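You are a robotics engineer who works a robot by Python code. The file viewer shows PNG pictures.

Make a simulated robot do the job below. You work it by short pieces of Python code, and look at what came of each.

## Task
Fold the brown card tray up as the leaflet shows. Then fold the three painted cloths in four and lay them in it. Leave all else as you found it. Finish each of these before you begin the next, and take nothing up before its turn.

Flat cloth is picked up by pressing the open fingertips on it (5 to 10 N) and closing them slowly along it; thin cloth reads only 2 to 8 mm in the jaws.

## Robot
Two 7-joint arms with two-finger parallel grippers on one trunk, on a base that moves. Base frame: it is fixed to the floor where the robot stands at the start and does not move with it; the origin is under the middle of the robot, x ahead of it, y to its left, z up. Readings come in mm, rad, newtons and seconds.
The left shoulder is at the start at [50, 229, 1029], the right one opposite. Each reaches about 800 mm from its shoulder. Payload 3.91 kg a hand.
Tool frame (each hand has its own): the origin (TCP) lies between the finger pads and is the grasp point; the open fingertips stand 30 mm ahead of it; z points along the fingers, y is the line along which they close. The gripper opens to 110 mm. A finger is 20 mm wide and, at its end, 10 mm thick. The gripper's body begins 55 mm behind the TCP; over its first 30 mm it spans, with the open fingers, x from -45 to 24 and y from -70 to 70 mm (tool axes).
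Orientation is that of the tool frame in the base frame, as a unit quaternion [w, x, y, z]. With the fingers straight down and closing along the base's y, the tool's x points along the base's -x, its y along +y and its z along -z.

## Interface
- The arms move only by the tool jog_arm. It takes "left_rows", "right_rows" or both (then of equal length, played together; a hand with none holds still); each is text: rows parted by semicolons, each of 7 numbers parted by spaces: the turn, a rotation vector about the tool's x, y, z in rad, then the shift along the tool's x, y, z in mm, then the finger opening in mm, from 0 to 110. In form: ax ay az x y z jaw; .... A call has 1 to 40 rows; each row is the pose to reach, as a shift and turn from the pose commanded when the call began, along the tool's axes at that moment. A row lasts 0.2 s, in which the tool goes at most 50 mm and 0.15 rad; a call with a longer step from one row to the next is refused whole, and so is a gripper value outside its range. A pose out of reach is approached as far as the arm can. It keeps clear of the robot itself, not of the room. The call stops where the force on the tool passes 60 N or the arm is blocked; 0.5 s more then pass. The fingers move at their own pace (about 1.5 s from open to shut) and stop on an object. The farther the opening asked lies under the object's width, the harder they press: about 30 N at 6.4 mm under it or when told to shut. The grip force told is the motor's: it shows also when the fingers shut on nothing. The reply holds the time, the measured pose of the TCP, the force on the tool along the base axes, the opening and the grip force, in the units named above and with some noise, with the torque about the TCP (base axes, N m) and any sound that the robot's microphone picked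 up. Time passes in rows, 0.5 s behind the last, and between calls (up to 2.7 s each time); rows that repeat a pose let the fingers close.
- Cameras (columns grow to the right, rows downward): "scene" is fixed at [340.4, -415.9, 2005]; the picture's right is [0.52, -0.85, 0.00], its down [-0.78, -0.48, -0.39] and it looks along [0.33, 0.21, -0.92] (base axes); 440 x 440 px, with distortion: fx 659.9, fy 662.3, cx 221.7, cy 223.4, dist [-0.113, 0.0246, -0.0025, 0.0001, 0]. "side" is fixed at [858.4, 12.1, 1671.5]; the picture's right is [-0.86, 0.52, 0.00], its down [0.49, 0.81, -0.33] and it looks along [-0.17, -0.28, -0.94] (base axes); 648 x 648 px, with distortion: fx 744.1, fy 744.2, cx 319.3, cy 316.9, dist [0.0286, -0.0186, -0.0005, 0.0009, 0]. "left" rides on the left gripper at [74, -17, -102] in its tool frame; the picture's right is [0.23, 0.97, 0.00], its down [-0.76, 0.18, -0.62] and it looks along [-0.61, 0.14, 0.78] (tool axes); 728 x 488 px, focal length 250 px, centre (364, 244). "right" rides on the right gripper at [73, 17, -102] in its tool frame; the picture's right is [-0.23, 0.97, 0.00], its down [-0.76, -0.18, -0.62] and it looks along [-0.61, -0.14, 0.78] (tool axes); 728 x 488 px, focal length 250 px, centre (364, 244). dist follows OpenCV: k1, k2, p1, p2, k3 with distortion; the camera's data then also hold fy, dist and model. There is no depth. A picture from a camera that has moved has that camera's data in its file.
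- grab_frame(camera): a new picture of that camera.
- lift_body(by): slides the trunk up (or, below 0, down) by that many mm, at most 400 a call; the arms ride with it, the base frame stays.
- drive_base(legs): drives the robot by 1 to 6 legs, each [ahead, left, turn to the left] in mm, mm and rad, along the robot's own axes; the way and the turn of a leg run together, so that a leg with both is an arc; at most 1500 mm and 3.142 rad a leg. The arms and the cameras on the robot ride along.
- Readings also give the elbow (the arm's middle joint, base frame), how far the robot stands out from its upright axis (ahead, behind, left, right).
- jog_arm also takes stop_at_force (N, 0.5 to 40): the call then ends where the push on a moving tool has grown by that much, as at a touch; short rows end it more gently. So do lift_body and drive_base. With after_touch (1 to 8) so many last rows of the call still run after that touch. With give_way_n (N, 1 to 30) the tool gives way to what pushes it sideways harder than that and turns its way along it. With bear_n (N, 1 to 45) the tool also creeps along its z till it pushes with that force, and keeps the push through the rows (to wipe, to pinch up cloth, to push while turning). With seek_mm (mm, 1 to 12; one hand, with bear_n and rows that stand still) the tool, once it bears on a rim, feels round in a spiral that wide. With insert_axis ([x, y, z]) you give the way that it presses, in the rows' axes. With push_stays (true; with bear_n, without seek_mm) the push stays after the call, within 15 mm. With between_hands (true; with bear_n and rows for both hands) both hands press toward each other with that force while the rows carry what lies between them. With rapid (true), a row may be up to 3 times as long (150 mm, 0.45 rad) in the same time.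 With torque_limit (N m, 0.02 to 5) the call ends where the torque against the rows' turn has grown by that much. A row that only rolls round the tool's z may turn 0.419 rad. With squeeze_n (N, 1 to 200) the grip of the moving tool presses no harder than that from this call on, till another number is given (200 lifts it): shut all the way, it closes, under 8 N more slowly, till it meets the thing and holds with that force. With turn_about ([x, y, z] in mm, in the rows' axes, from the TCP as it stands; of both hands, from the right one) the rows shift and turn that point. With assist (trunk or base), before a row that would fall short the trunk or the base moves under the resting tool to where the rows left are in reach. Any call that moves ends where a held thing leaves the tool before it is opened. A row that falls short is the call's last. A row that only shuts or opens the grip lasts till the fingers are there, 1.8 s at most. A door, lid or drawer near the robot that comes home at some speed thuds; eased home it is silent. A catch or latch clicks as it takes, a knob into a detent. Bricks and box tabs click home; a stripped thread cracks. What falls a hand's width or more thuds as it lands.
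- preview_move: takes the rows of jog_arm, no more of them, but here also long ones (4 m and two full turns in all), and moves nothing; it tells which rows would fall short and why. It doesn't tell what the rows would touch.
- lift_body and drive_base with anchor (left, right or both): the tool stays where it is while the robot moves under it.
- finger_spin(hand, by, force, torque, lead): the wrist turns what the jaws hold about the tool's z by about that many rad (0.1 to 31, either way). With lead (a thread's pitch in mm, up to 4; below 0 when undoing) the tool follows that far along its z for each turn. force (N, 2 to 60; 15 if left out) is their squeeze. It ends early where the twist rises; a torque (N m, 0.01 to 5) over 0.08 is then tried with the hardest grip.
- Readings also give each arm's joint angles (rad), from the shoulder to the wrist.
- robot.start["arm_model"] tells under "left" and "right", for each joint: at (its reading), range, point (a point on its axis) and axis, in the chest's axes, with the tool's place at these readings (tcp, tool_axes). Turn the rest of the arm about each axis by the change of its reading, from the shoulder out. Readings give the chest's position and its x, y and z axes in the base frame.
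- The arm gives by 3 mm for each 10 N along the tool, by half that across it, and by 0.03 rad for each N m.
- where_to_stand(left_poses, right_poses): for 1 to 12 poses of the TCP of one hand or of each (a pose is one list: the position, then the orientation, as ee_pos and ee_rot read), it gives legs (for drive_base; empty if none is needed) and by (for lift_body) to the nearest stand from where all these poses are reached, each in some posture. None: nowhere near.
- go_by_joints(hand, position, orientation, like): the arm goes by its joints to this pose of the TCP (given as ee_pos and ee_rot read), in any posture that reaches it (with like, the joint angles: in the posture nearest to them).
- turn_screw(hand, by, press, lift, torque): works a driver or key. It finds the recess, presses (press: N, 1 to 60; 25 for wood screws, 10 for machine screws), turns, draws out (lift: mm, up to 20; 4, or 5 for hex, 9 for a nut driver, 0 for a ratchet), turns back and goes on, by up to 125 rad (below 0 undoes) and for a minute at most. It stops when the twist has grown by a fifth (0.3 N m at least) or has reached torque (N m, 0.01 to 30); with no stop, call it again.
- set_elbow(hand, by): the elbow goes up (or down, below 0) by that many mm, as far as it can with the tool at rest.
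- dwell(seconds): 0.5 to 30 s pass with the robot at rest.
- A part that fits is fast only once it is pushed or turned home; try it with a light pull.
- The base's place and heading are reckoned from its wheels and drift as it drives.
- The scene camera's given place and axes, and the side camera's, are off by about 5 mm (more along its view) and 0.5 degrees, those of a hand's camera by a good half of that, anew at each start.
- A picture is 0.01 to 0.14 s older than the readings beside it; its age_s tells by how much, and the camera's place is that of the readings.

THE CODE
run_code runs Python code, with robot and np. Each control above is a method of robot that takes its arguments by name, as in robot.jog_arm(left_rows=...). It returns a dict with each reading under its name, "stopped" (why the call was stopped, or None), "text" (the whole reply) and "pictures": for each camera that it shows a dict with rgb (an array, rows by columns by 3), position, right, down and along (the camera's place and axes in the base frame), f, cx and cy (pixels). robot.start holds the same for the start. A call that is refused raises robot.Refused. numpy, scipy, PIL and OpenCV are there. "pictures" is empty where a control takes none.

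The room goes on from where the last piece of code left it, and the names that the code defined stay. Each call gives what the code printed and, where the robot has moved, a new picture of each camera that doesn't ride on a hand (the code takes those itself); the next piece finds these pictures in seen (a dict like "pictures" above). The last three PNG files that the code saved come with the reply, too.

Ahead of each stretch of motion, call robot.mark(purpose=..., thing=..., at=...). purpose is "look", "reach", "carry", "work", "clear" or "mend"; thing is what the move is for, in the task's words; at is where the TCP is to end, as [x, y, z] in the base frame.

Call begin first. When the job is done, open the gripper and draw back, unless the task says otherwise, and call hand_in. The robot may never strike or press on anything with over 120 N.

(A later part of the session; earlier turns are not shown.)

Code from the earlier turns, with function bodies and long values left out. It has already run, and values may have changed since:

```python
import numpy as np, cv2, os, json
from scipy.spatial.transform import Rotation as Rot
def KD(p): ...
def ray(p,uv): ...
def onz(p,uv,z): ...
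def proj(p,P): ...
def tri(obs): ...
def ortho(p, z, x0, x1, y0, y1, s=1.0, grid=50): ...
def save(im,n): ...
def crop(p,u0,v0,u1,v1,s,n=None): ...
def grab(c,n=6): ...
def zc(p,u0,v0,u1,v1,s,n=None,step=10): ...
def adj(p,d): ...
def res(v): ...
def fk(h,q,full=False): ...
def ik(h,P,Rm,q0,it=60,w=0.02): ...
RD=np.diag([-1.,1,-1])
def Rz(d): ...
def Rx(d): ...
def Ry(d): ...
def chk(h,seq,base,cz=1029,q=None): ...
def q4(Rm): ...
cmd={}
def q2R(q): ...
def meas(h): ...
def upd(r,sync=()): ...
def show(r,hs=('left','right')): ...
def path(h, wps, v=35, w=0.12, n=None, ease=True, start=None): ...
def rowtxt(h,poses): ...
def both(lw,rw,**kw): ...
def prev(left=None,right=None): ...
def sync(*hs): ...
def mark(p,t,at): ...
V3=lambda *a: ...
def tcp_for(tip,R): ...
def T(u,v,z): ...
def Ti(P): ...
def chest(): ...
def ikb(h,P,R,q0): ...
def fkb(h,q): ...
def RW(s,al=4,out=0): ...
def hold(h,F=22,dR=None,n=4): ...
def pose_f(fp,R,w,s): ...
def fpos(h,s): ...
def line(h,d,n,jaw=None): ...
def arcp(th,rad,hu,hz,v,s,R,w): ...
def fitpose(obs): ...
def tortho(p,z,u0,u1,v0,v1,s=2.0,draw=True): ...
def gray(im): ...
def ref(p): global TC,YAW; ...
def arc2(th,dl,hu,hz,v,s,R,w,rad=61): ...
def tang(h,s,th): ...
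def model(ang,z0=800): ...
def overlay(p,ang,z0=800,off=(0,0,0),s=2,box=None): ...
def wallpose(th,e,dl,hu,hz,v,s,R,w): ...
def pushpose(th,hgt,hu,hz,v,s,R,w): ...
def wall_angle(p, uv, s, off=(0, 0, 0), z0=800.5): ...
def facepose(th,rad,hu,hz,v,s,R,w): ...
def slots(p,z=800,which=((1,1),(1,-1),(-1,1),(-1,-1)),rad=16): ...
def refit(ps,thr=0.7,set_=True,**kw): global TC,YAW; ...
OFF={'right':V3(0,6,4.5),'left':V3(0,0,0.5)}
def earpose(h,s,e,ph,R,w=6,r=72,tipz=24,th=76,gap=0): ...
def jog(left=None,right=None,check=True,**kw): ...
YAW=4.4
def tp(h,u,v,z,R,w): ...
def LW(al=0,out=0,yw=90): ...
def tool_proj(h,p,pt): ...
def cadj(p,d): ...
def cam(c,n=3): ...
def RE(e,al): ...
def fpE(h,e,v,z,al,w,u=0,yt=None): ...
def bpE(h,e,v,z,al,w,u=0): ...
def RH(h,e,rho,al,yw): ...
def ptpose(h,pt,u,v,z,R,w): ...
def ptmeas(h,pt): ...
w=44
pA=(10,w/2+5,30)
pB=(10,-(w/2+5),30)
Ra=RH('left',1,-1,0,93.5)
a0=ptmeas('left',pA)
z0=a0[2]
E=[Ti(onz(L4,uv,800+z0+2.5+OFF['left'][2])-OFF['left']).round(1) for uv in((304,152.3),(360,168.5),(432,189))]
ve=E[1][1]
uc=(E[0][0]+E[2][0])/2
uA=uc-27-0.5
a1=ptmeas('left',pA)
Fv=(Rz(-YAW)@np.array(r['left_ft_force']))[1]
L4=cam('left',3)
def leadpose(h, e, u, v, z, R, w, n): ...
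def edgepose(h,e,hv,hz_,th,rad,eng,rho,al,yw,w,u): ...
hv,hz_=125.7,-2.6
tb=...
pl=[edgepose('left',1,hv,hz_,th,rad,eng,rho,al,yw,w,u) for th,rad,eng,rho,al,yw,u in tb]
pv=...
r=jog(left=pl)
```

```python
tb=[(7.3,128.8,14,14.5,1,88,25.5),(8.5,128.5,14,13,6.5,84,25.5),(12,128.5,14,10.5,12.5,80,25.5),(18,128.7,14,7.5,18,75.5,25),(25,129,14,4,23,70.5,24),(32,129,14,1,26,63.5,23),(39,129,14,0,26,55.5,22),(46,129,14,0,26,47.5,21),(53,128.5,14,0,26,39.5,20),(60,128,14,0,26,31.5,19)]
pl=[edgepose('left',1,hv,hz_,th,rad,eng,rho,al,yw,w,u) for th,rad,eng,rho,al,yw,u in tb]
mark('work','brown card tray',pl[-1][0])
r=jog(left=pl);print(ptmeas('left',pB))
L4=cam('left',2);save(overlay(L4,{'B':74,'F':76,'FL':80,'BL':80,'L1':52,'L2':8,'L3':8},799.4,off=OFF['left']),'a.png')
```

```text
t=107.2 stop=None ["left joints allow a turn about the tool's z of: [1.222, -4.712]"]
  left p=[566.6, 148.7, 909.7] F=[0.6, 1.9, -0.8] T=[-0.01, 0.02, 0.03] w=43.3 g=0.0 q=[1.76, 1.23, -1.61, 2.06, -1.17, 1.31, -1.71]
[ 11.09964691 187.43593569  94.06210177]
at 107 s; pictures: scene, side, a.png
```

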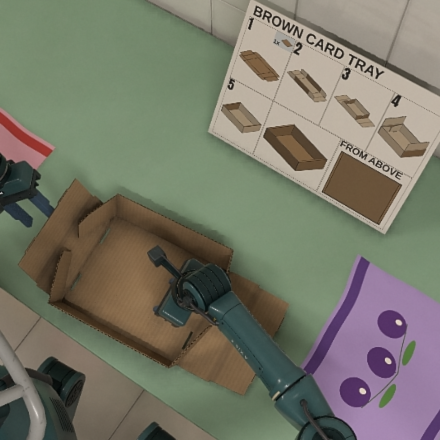

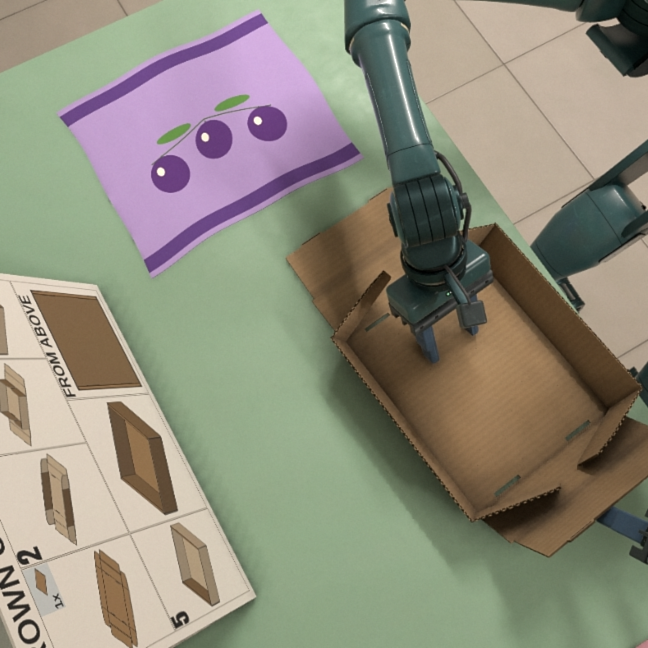

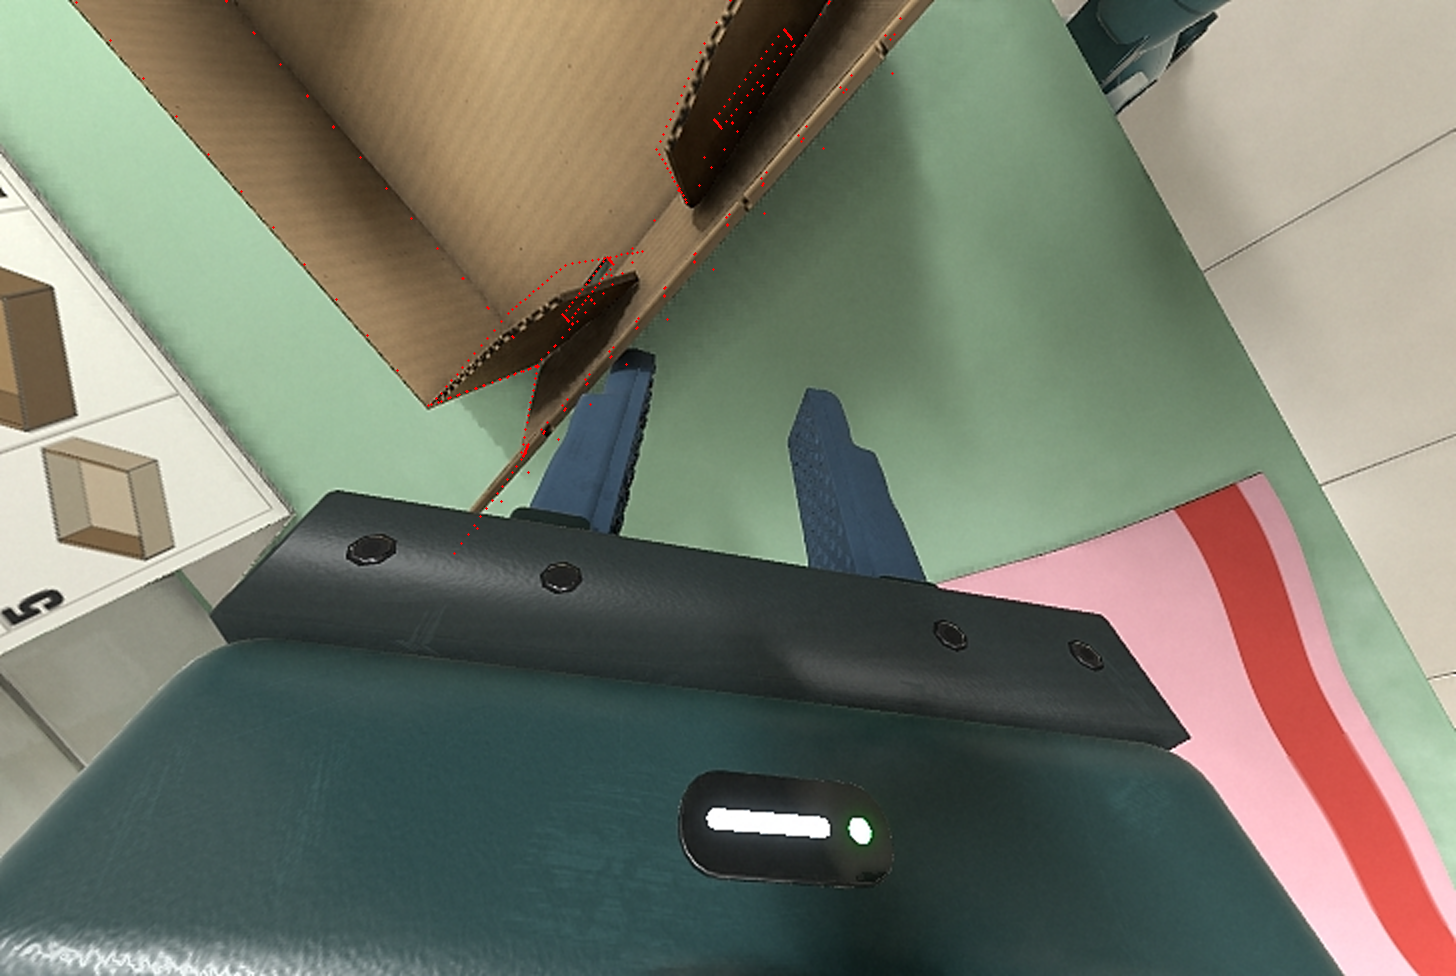

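```python
tb=[((169,103),75,23.5,46),((154,108),85,15.5,50),((138,110),97,7.5,54),((122,109),108,0,58),((108,105),118,0,62),((101,101),124,0,64)]
pl=[leadpose('left',1,18,vz[0],vz[1],RH('left',1,0,26,yw),w_,(-np.sin(np.radians(a)),np.cos(np.radians(a)))) for vz,a,yw,w_ in tb]
mark('work','brown card tray',pl[-1][0])
r=jog(left=pl)
L4=cam('left',2);ANG={'B':74,'F':76,'FL':90,'BL':90,'FR':73,'BR':73,'L1':88,'L2':18,'L3':18}
save(overlay(L4,ANG,799.4,off=OFF['left']),'a.png');save(cam('right',2)['rgb'],'b.png')
```

```text
t=109.0 stop=None ["left joints allow a turn about the tool's z of: [0.873, -5.411]"]
  left p=[585.3, 76.1, 912.0] F=[1.3, 2.6, 2.7] T=[-0.2, 0.03, 0.03] w=64.8 g=0.0 q=[1.71, 1.01, -1.57, 2.03, -1.24, 1.23, -2.07]
at 109 s; pictures: scene, side, a.png, b.png
```

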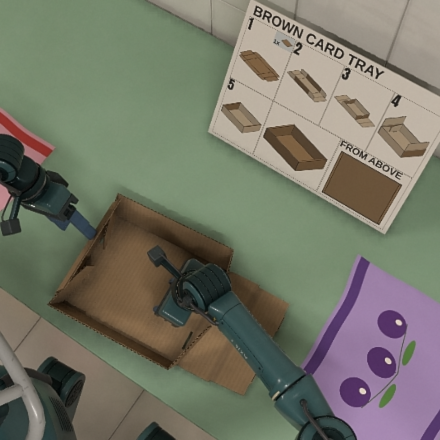

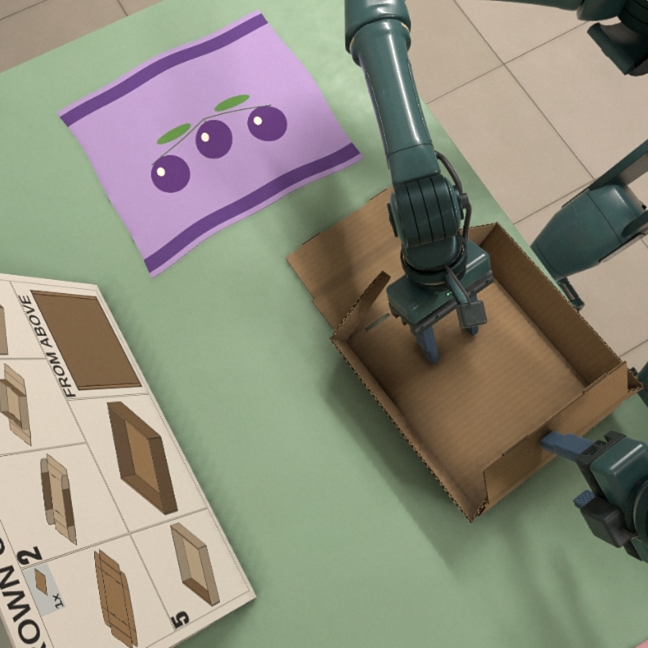

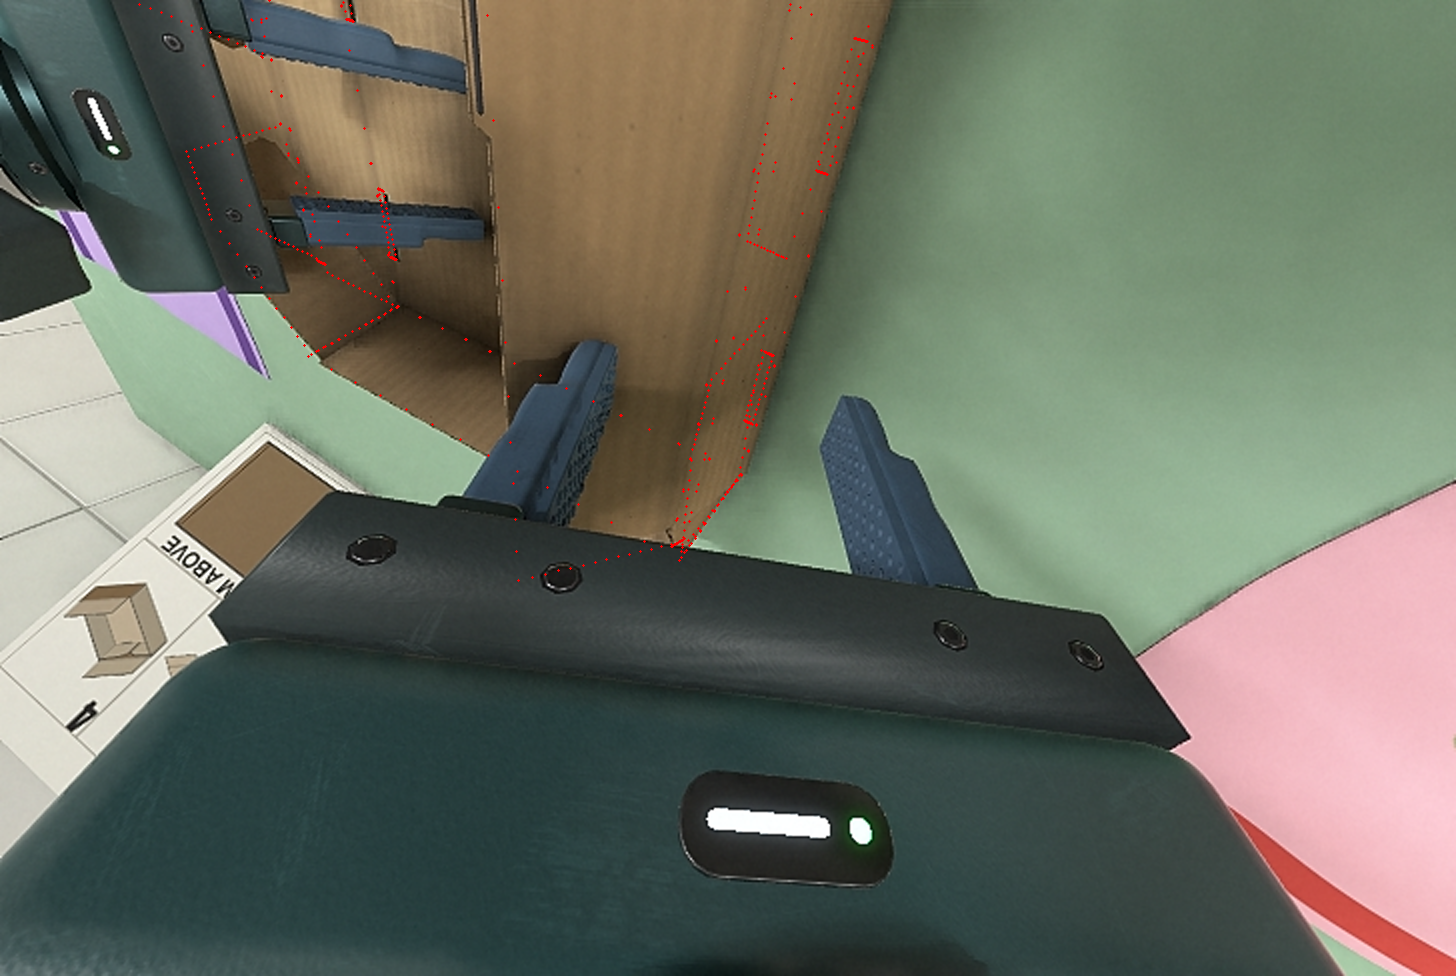

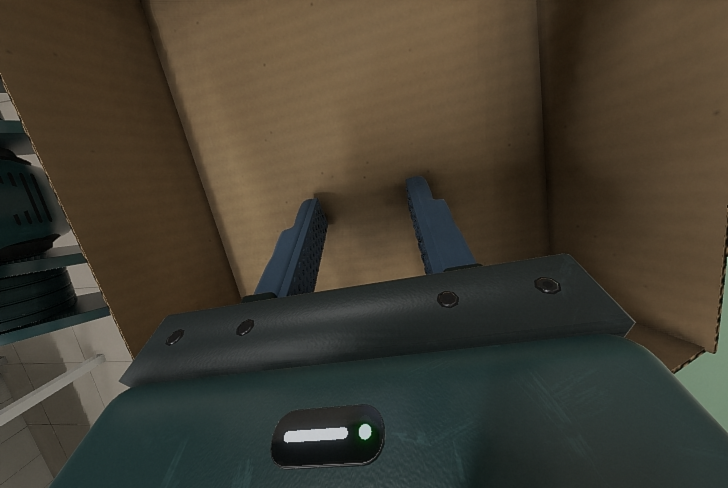

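```python
S4=cam('side',6);C4=cam('scene',8);R5=cam('right',2)
ANG={'B':71,'F':73,'FL':93,'BL':93,'FR':73,'BR':73,'L1':89,'L2':19,'L3':19}
save(np.hstack([overlay(S4,ANG,800,s=4,box=(440,340,648,540)),zc(S4,440,340,648,540,4)]),'b.png')
save(np.hstack([overlay(C4,ANG,800,s=6,box=(30,180,150,320)),zc(C4,30,180,150,320,6)]),'c.png')
print(wall_angle(R5,(720,290),1,off=OFF['right'],z0=800),wall_angle(R5,(65,218),-1,off=OFF['right'],z0=800))
```

```text
(np.float64(24.75), np.float64(0.2)) (np.float64(73.75), np.float64(0.4))
at 109 s; pictures: b.png, c.png
```

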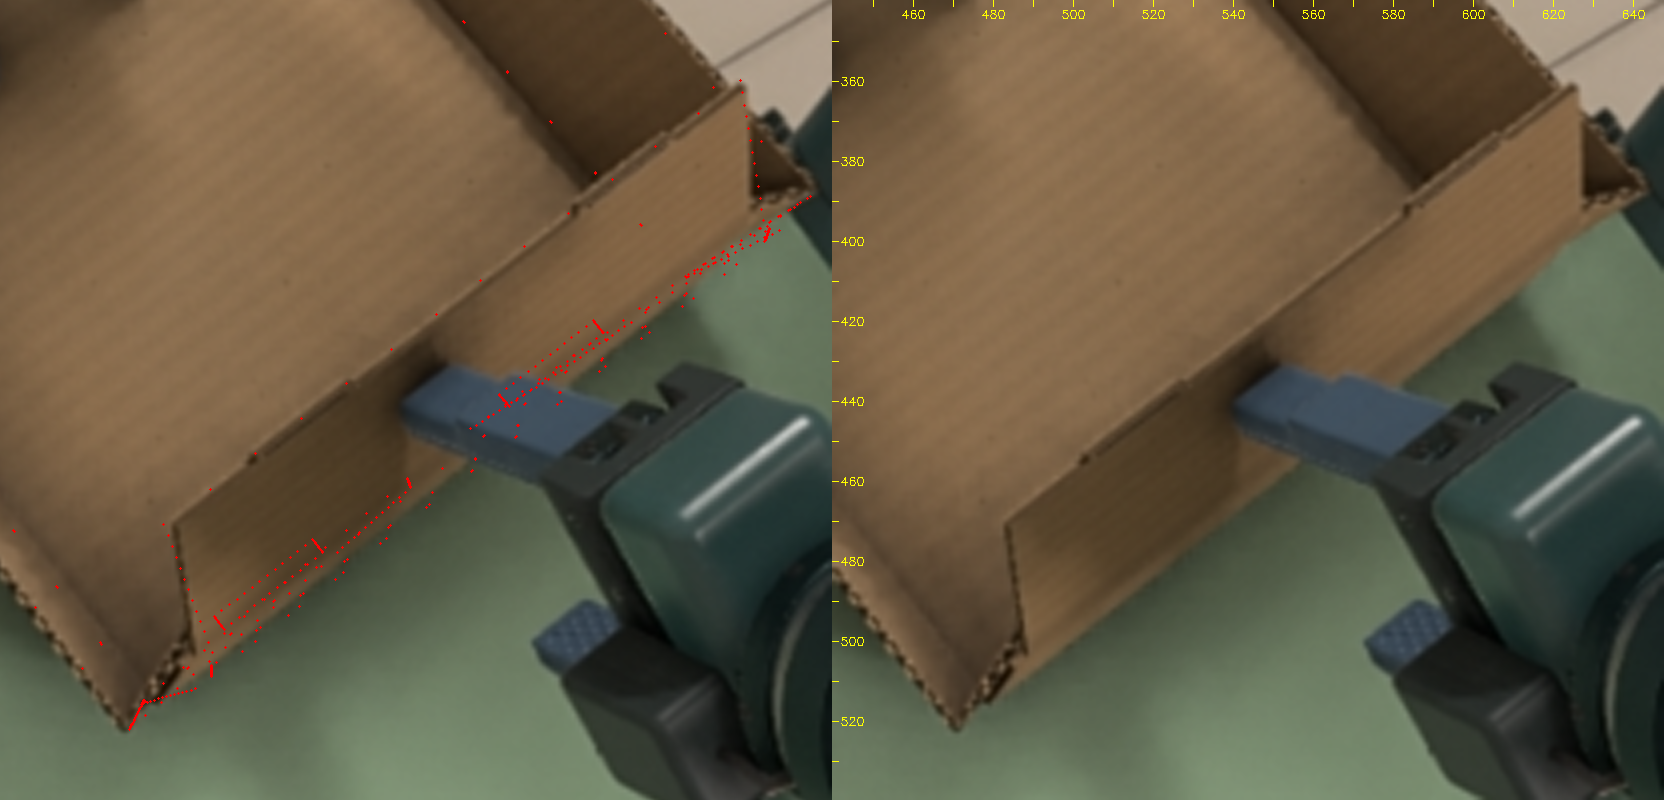

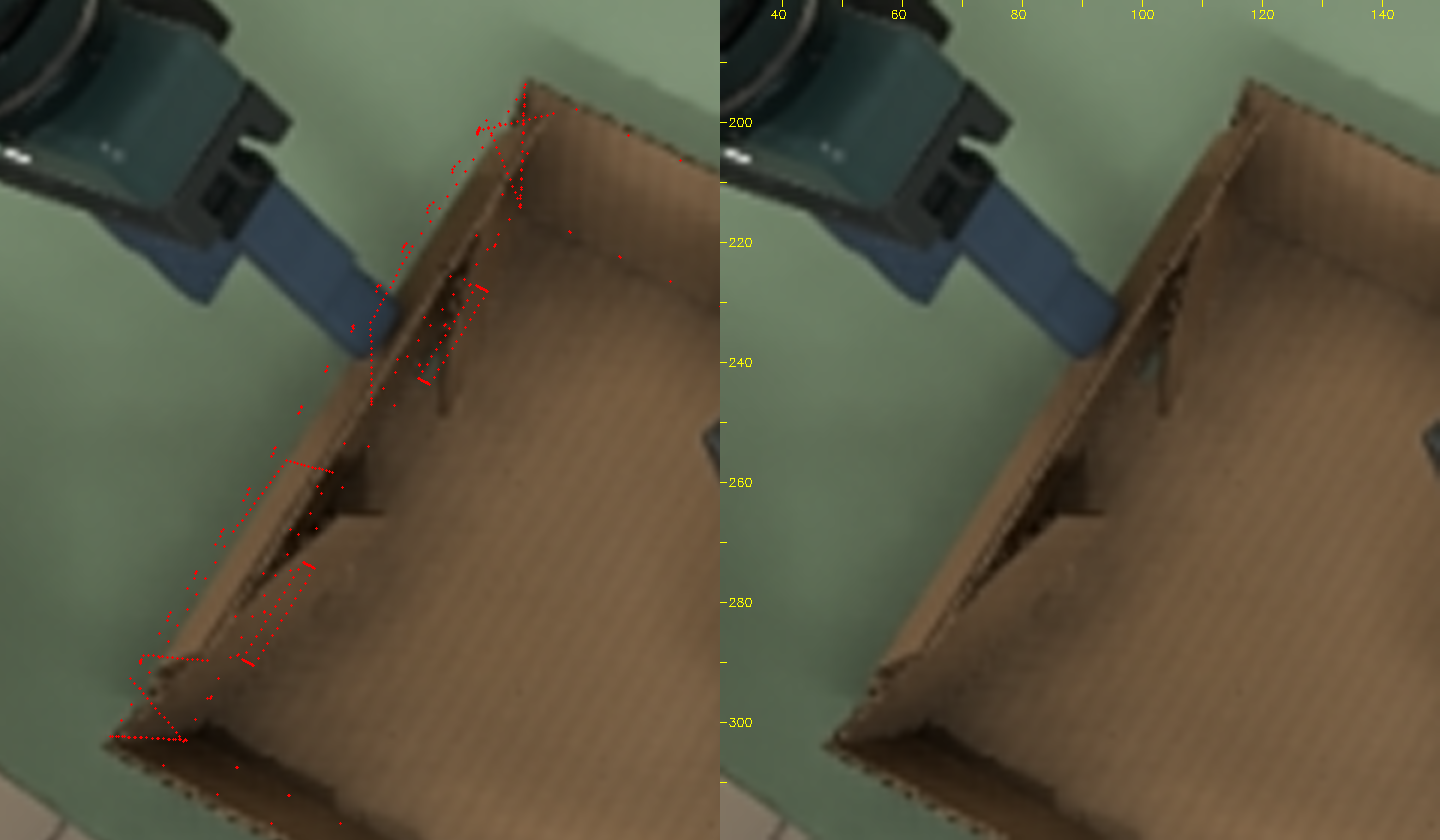

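```python
def rollpose(h,e,ps,al,w,u=18,r=44,dv=0,dz=0):
    p=np.radians(ps);H2=np.array([127.3+dv,63.5+dz])+5.5*np.array([-np.sin(p/2),np.cos(p/2)])
    q=H2+r*np.array([-np.sin(p),np.cos(p)])+1.25*np.array([np.cos(p),np.sin(p)])
    R=RH(h,e,0,al,0)
    if w is None: w=(129.0+dv-q[0])/np.cos(np.radians(al))+1
    return leadpose(h,e,u,q[0],q[1],R,w,(-np.cos(p),-np.sin(p)))
pl=[rollpose('left',1,ps,al,w_) for ps,al,w_ in((50,26,66),(64,26,66),(78,26,64),(92,23,59),(105,18,None),(118,13,None),(131,8,None),(142,4,None),(151,2,None))]
for p in pl: print(round(p[2],1),Ti(p[0]+p[1]@V3(0,-p[2]/2,30)-OFF['left']).round(1),Ti(p[0]+p[1]@V3(0,p[2]/2,30)-OFF['left']).round(1))
mark('work','brown card tray',pl[-1][0])
r=jog(left=pl);show(r,('right',))
L4=cam('left',2);ANG={'B':80,'F':80,'FL':92,'BL':92,'FR':73,'BR':73,'L1':90,'L2':75,'L3':75}
save(overlay(L4,ANG,799.4,off=OFF['left']),'a.png')
S4=cam('side',4);C4=cam('scene',6)
save(zc(S4,440,340,648,540,4),'b.png');save(zc(C4,30,180,150,320,6),'c.png')
```

```text
66 [ 18.  101.1 893.3] [ 18.  160.4 864.4]
66 [ 18.   85.4 888.6] [ 18.  144.7 859.6]
64 [ 18.   81.1 878.1] [ 18.  138.6 850.1]
59 [ 18.   79.3 867. ] [ 18.  133.6 844. ]
52.4 [ 18.   80.1 856.7] [ 18.  130.  840.5]
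48.1 [ 18.   83.1 846.8] [ 18. 130. 836.]
42.1 [ 18.   88.3 837.9] [ 18. 130. 832.]
36.1 [ 18.   94.  831.4] [ 18.  130.  828.9]
30.5 [ 18.   99.6 827. ] [ 18.  130.  825.9]
t=111.3 stop=stopped in row 9 (left hand): the force on the tool passed its limit at 68 N (the readings are from after the stop); the commanded pose is now the measured one ["left joints allow a turn about the tool's z of: [1.047, -5.236]", 'stops so far: 1, the hardest at 68 N', 'stopped in row 9 (left hand): the force on the tool passed its limit at 68 N (the readings are from after the stop); the commanded pose is now the measured one']
  left p=[592.3, 28.7, 895.2] F=[-0.6, 4.7, 9.2] T=[-0.2, 0.05, 0.0] w=37.6 g=0.1 q=[1.8, 0.7, -1.67, 1.94, -1.35, 1.39, -1.84]
t=111.3 stop=stopped in row 9 (left hand): the force on the tool passed its limit at 68 N (the readings are from after the stop); the commanded pose is now the measured one ["left joints allow a turn about the tool's z of: [1.047, -5.236]", 'stops so far: 1, the hardest at 68 N', 'stopped in row 9 (left hand): the force on the tool passed its limit at 68 N (the readings are from after the stop); the commanded pose is now the measured one']
  right p=[588.3, -137.6, 836.7] F=[-1.4, -2.3, 4.0] T=[-0.06, 0.0, -0.02] w=49.7 g=0.3 q=[1.54, 0.72, -1.6, 1.95, -1.41, 1.13, -0.47]
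at 111 s; hardest force stop 68 N; pictures: scene, side, a.png, b.png, c.png
```

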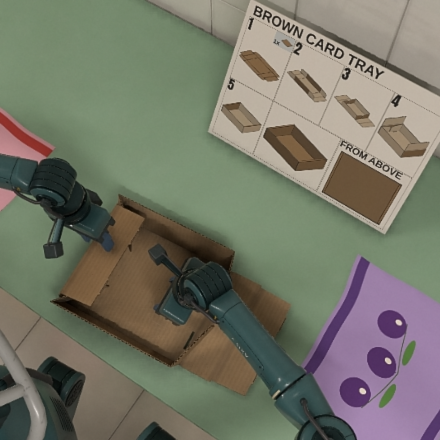

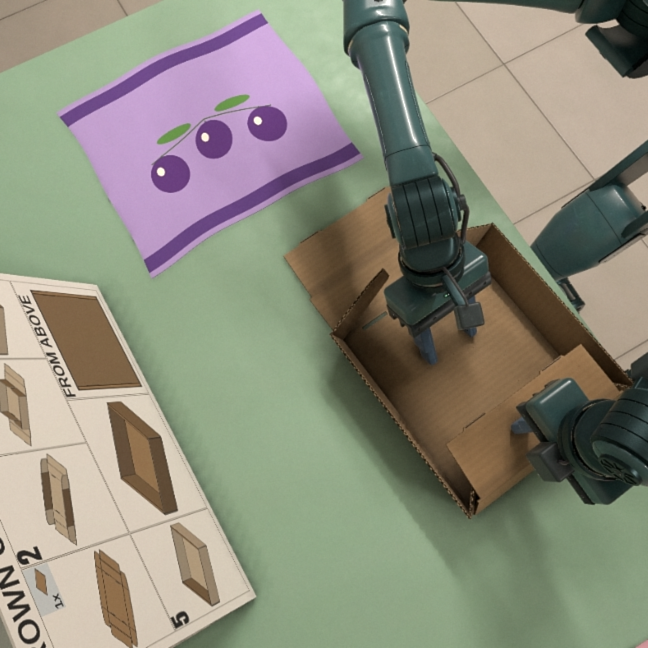

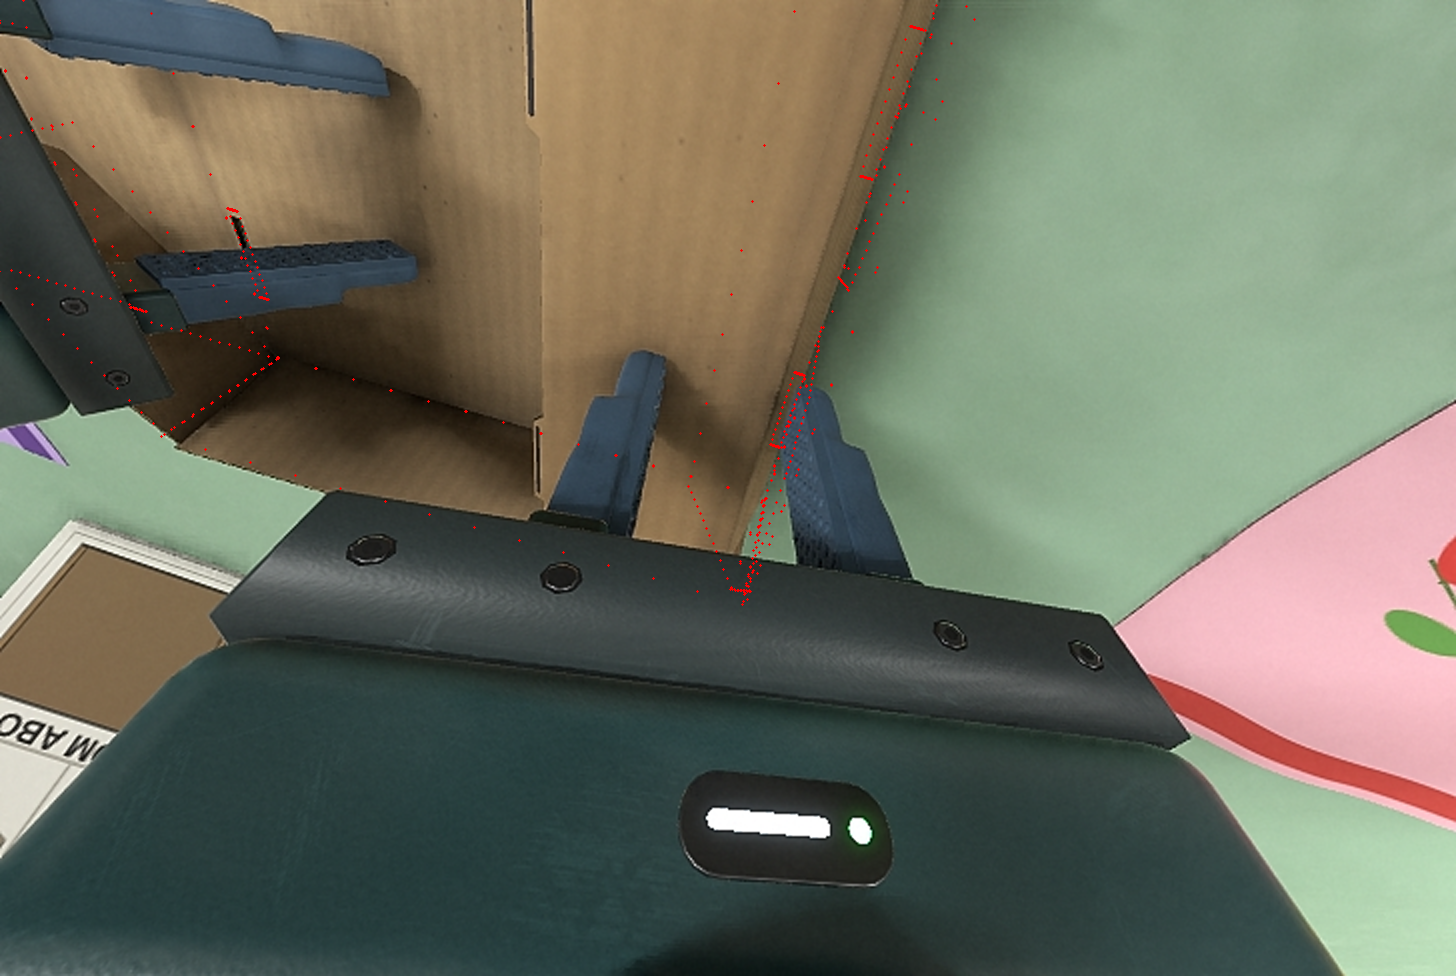

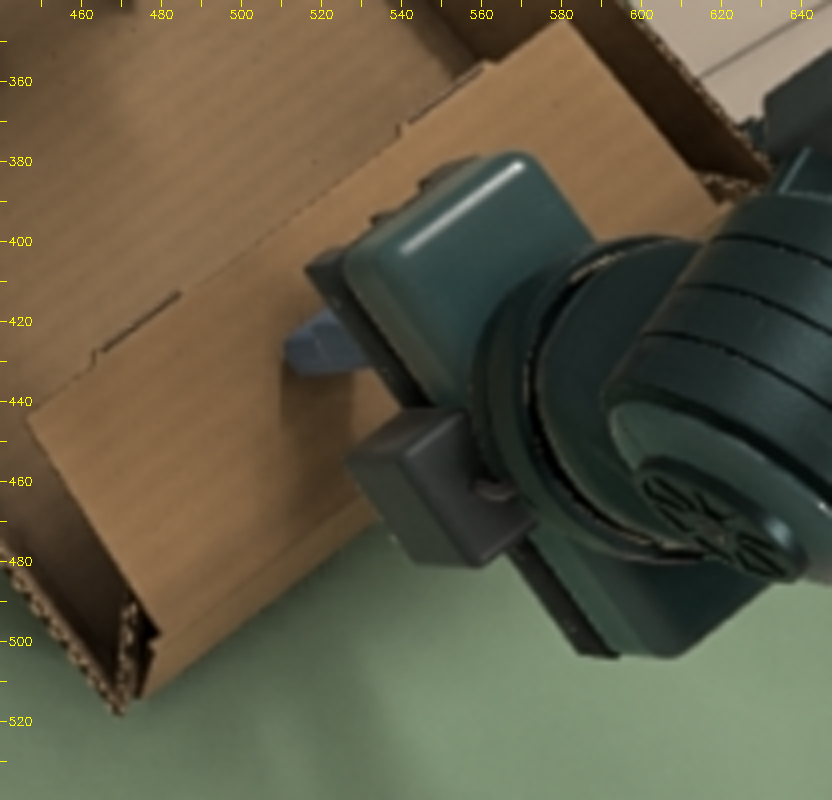

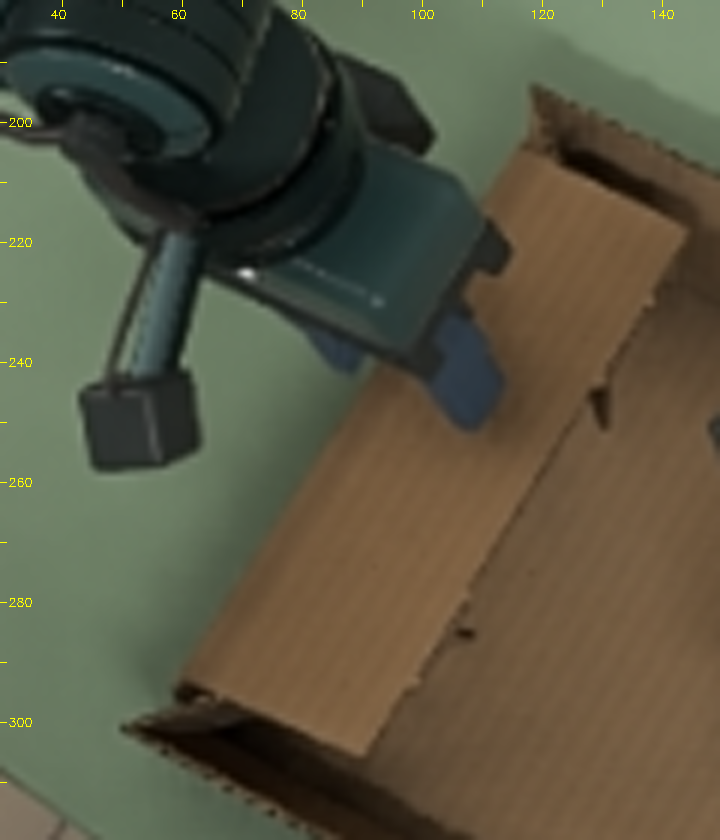

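```python
print(ptmeas('left',(0,-37.6/2,30)),ptmeas('left',(0,37.6/2,30)),Rot.from_matrix(Rz(-YAW)@meas('left')[1]@RD.T).as_euler('xyz',degrees=True))
mark('mend','brown card tray',meas('right')[0])
r=hold('right',24,None,4)
sync('left');cmd['left'][2]=38
wp=[leadpose('left',1,18,vz[0],vz[1],RH('left',1,0,al,0),w_,(-1,0)) for vz,al,w_ in (((90,88),14,48),((112,106),20,56),((140,112),24,62),((162,108),26,64))]
pl=path('left',wp,v=22)
mark('mend','brown card tray',pl[-1][0])
r=jog(left=pl)
S4=cam('side',4);C4=cam('scene',6);L4=cam('left',3)
refit([S4])
ANG={'B':74,'F':75,'FL':76,'BL':76,'FR':73,'BR':73,'L1':60,'L2':25,'L3':25}
save(overlay(L4,ANG,799.4,off=OFF['left']),'a.png')
save(np.hstack([overlay(S4,ANG,800,s=4,box=(440,340,648,570)),zc(S4,440,340,648,570,4)]),'b.png')
save(np.hstack([overlay(C4,ANG,800,s=6,box=(20,180,140,320)),zc(C4,20,180,140,320,6)]),'c.png')
```

```text
[21.80622116 80.56548119 67.92577982] [ 22.0663354  117.59239755  61.39127103] [-10.00892482  -0.65766228  -0.28642994]
t=112.2 stop=None ["right joints allow a turn about the tool's z of: [3.491, -2.443]", 'stops so far: 1, the hardest at 68 N']
  right p=[588.2, -137.8, 836.3] F=[-2.1, -3.8, 25.7] T=[-0.07, 0.31, -0.04] w=49.7 g=0.0 q=[1.54, 0.73, -1.6, 1.94, -1.41, 1.12, -0.48]
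  ! left off by [-1.1  0.2 -2.9]
t=114.4 stop=None ["left joints allow a turn about the tool's z of: [0.698, -5.411]", 'stops so far: 1, the hardest at 68 N']
  left p=[578.9, 136.9, 914.7] F=[0.3, 0.3, -0.2] T=[0.0, 0.04, -0.01] w=64.6 g=0.1 q=[1.74, 1.17, -1.58, 2.02, -1.18, 1.32, -2.23]
   (54.3, 122.4) [628.9  39.8] 0.89
   (54.3, -122.4) [ 647.2 -204.3] 0.85
   (-54.3, 122.4) [521.   31.5] 0.88
   (-54.3, -122.4) [ 553.4 -213.5] 0.21
pose [584.1 -86.4] 4.28 scale 0.999 err 0.2
at 114 s; pictures: scene, side, a.png, b.png, c.png
```

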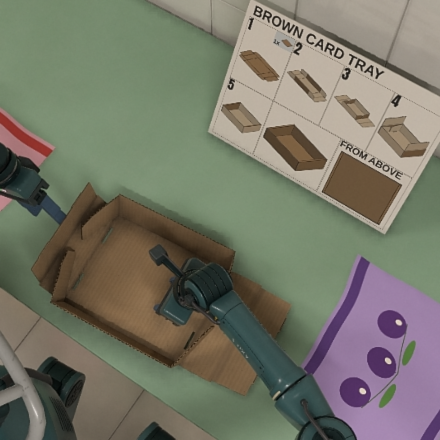

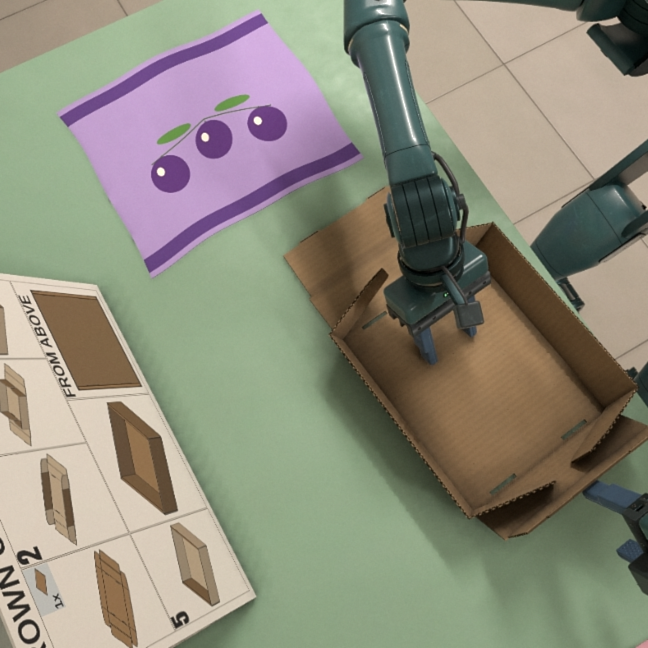

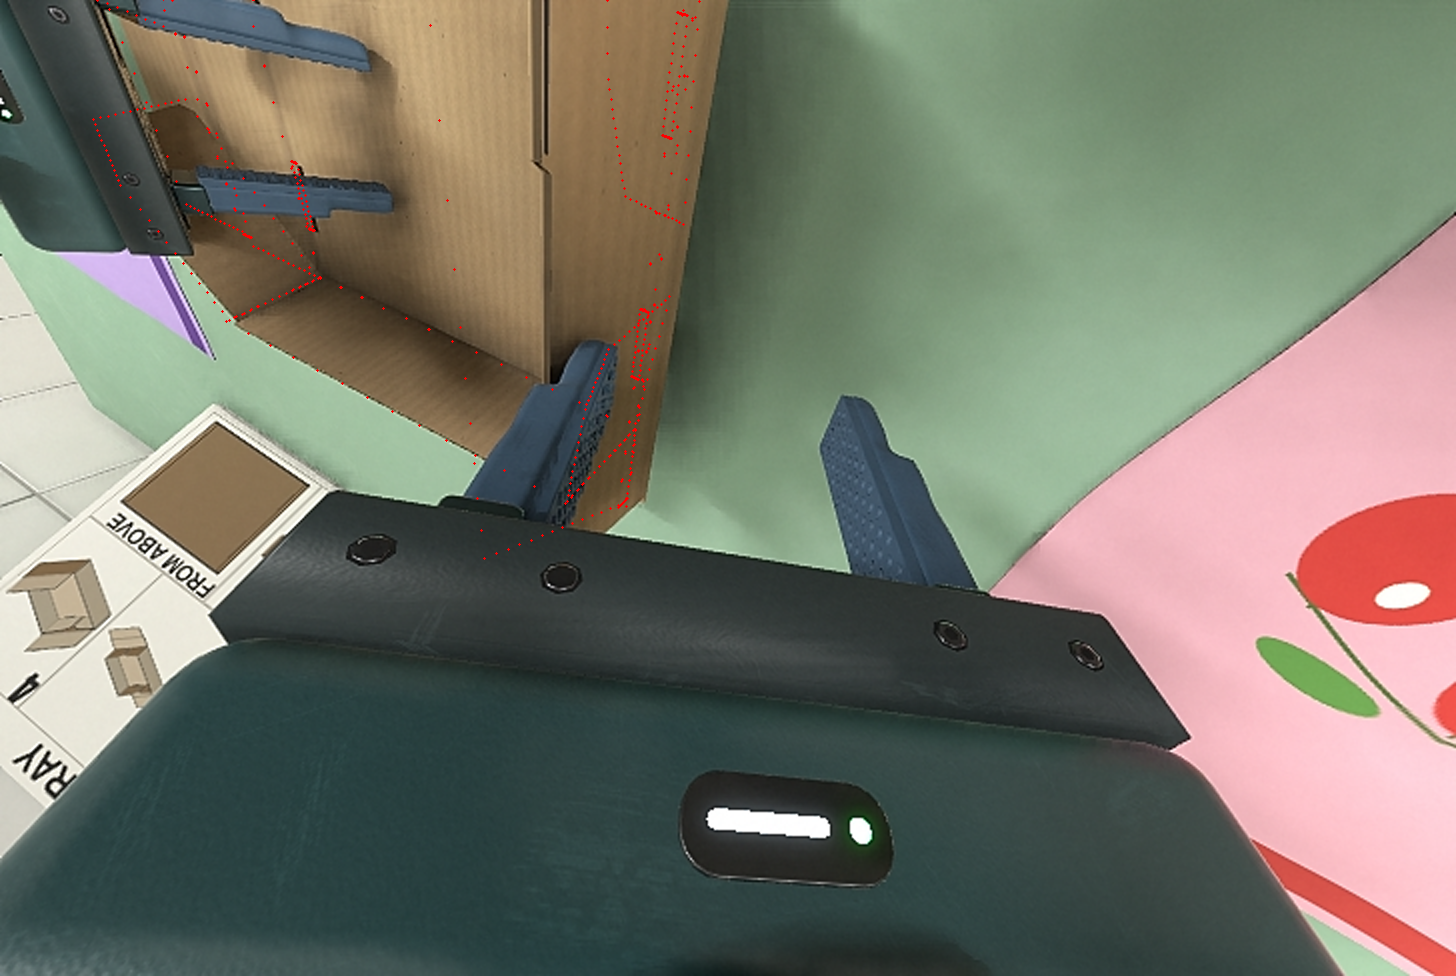

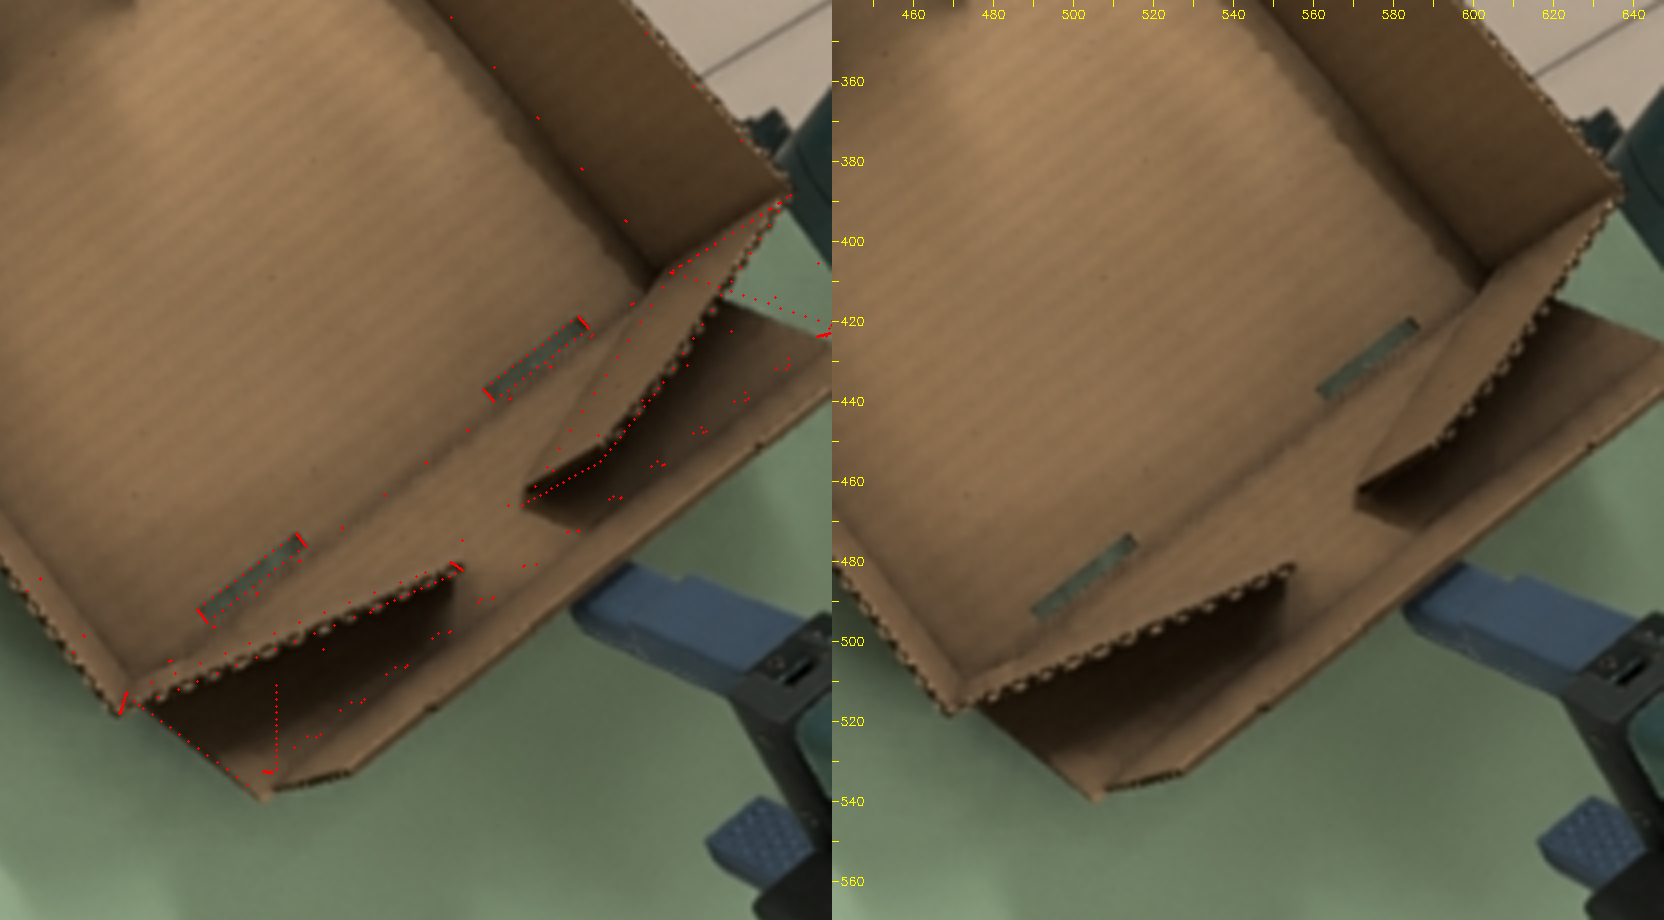

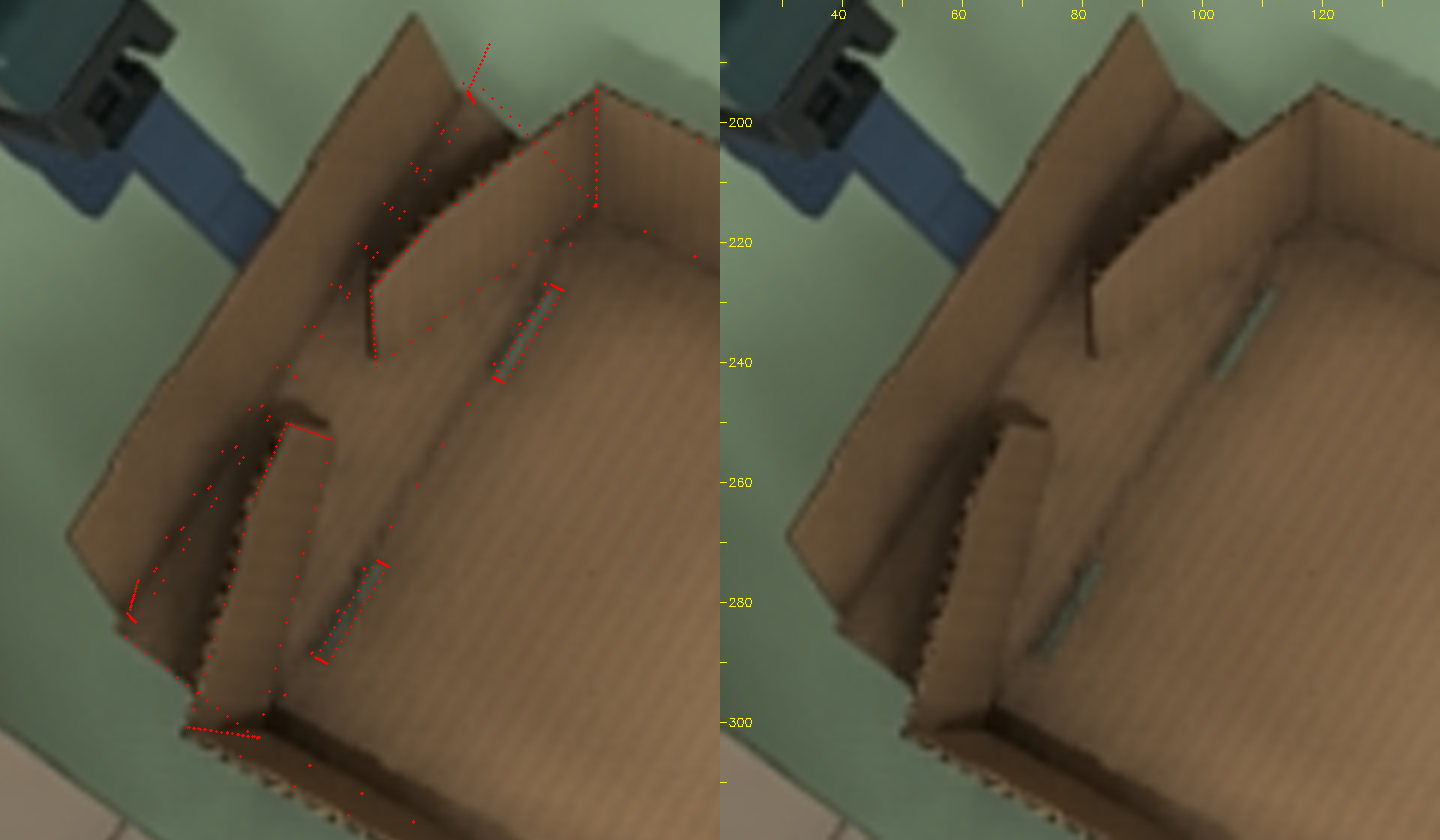

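```python
for n,a,b in (('inner back',(527.3,532.8),(88.4,182)),('outer top back',(505.6,539.3),(97.5,194.5))):
    X,e=tri([(S4,a),(C4,b)]);print(n,(Ti(X)-[0,0,800]).round(1),e)
def onu(p,uv,u):
    c,d=ray(p,uv);c=Ti(c);d=Rz(-YAW)@d;return (c+d*(u-c[0])/d[0]-[0,0,800]).round(1)
print(onu(C4,(31,269),-96.2),onu(C4,(39,284.5),-104.5),onu(C4,(88.4,182),96.2),onu(C4,(97.5,194.5),104.5))
print('finger back corner',ptmeas('left',(0,-42.3,30)),'outer',ptmeas('left',(0,32.3,30)))
# the flap's edge as the hand camera sees it: tab start at u=-36
c,d=ray(L4,(274,84));c=Ti(c-OFF['left']);d=Rz(-YAW)@d;print('tab root',(c+d*(-36-c[0])/d[0]-[0,0,800]).round(1))
zc(L4,200,0,420,280,4,'a.png')
```

```text
inner back [ 95.6 166.1 119.5] [0.4, 0.4]
outer top back [102.8 165.   54.2] [0.1, 0.1]
[-96.2 164.8 122. ] [-104.5  161.3   61.7] [ 96.2 167.5 117.4] [104.5 167.1  49. ]
finger back corner [ 13.92465098 166.15407208 104.8685852 ] outer [ 13.6842234  233.4641757   72.70568506]
tab root [-36.  167.3 119.9]
at 114 s; pictures: a.png
```

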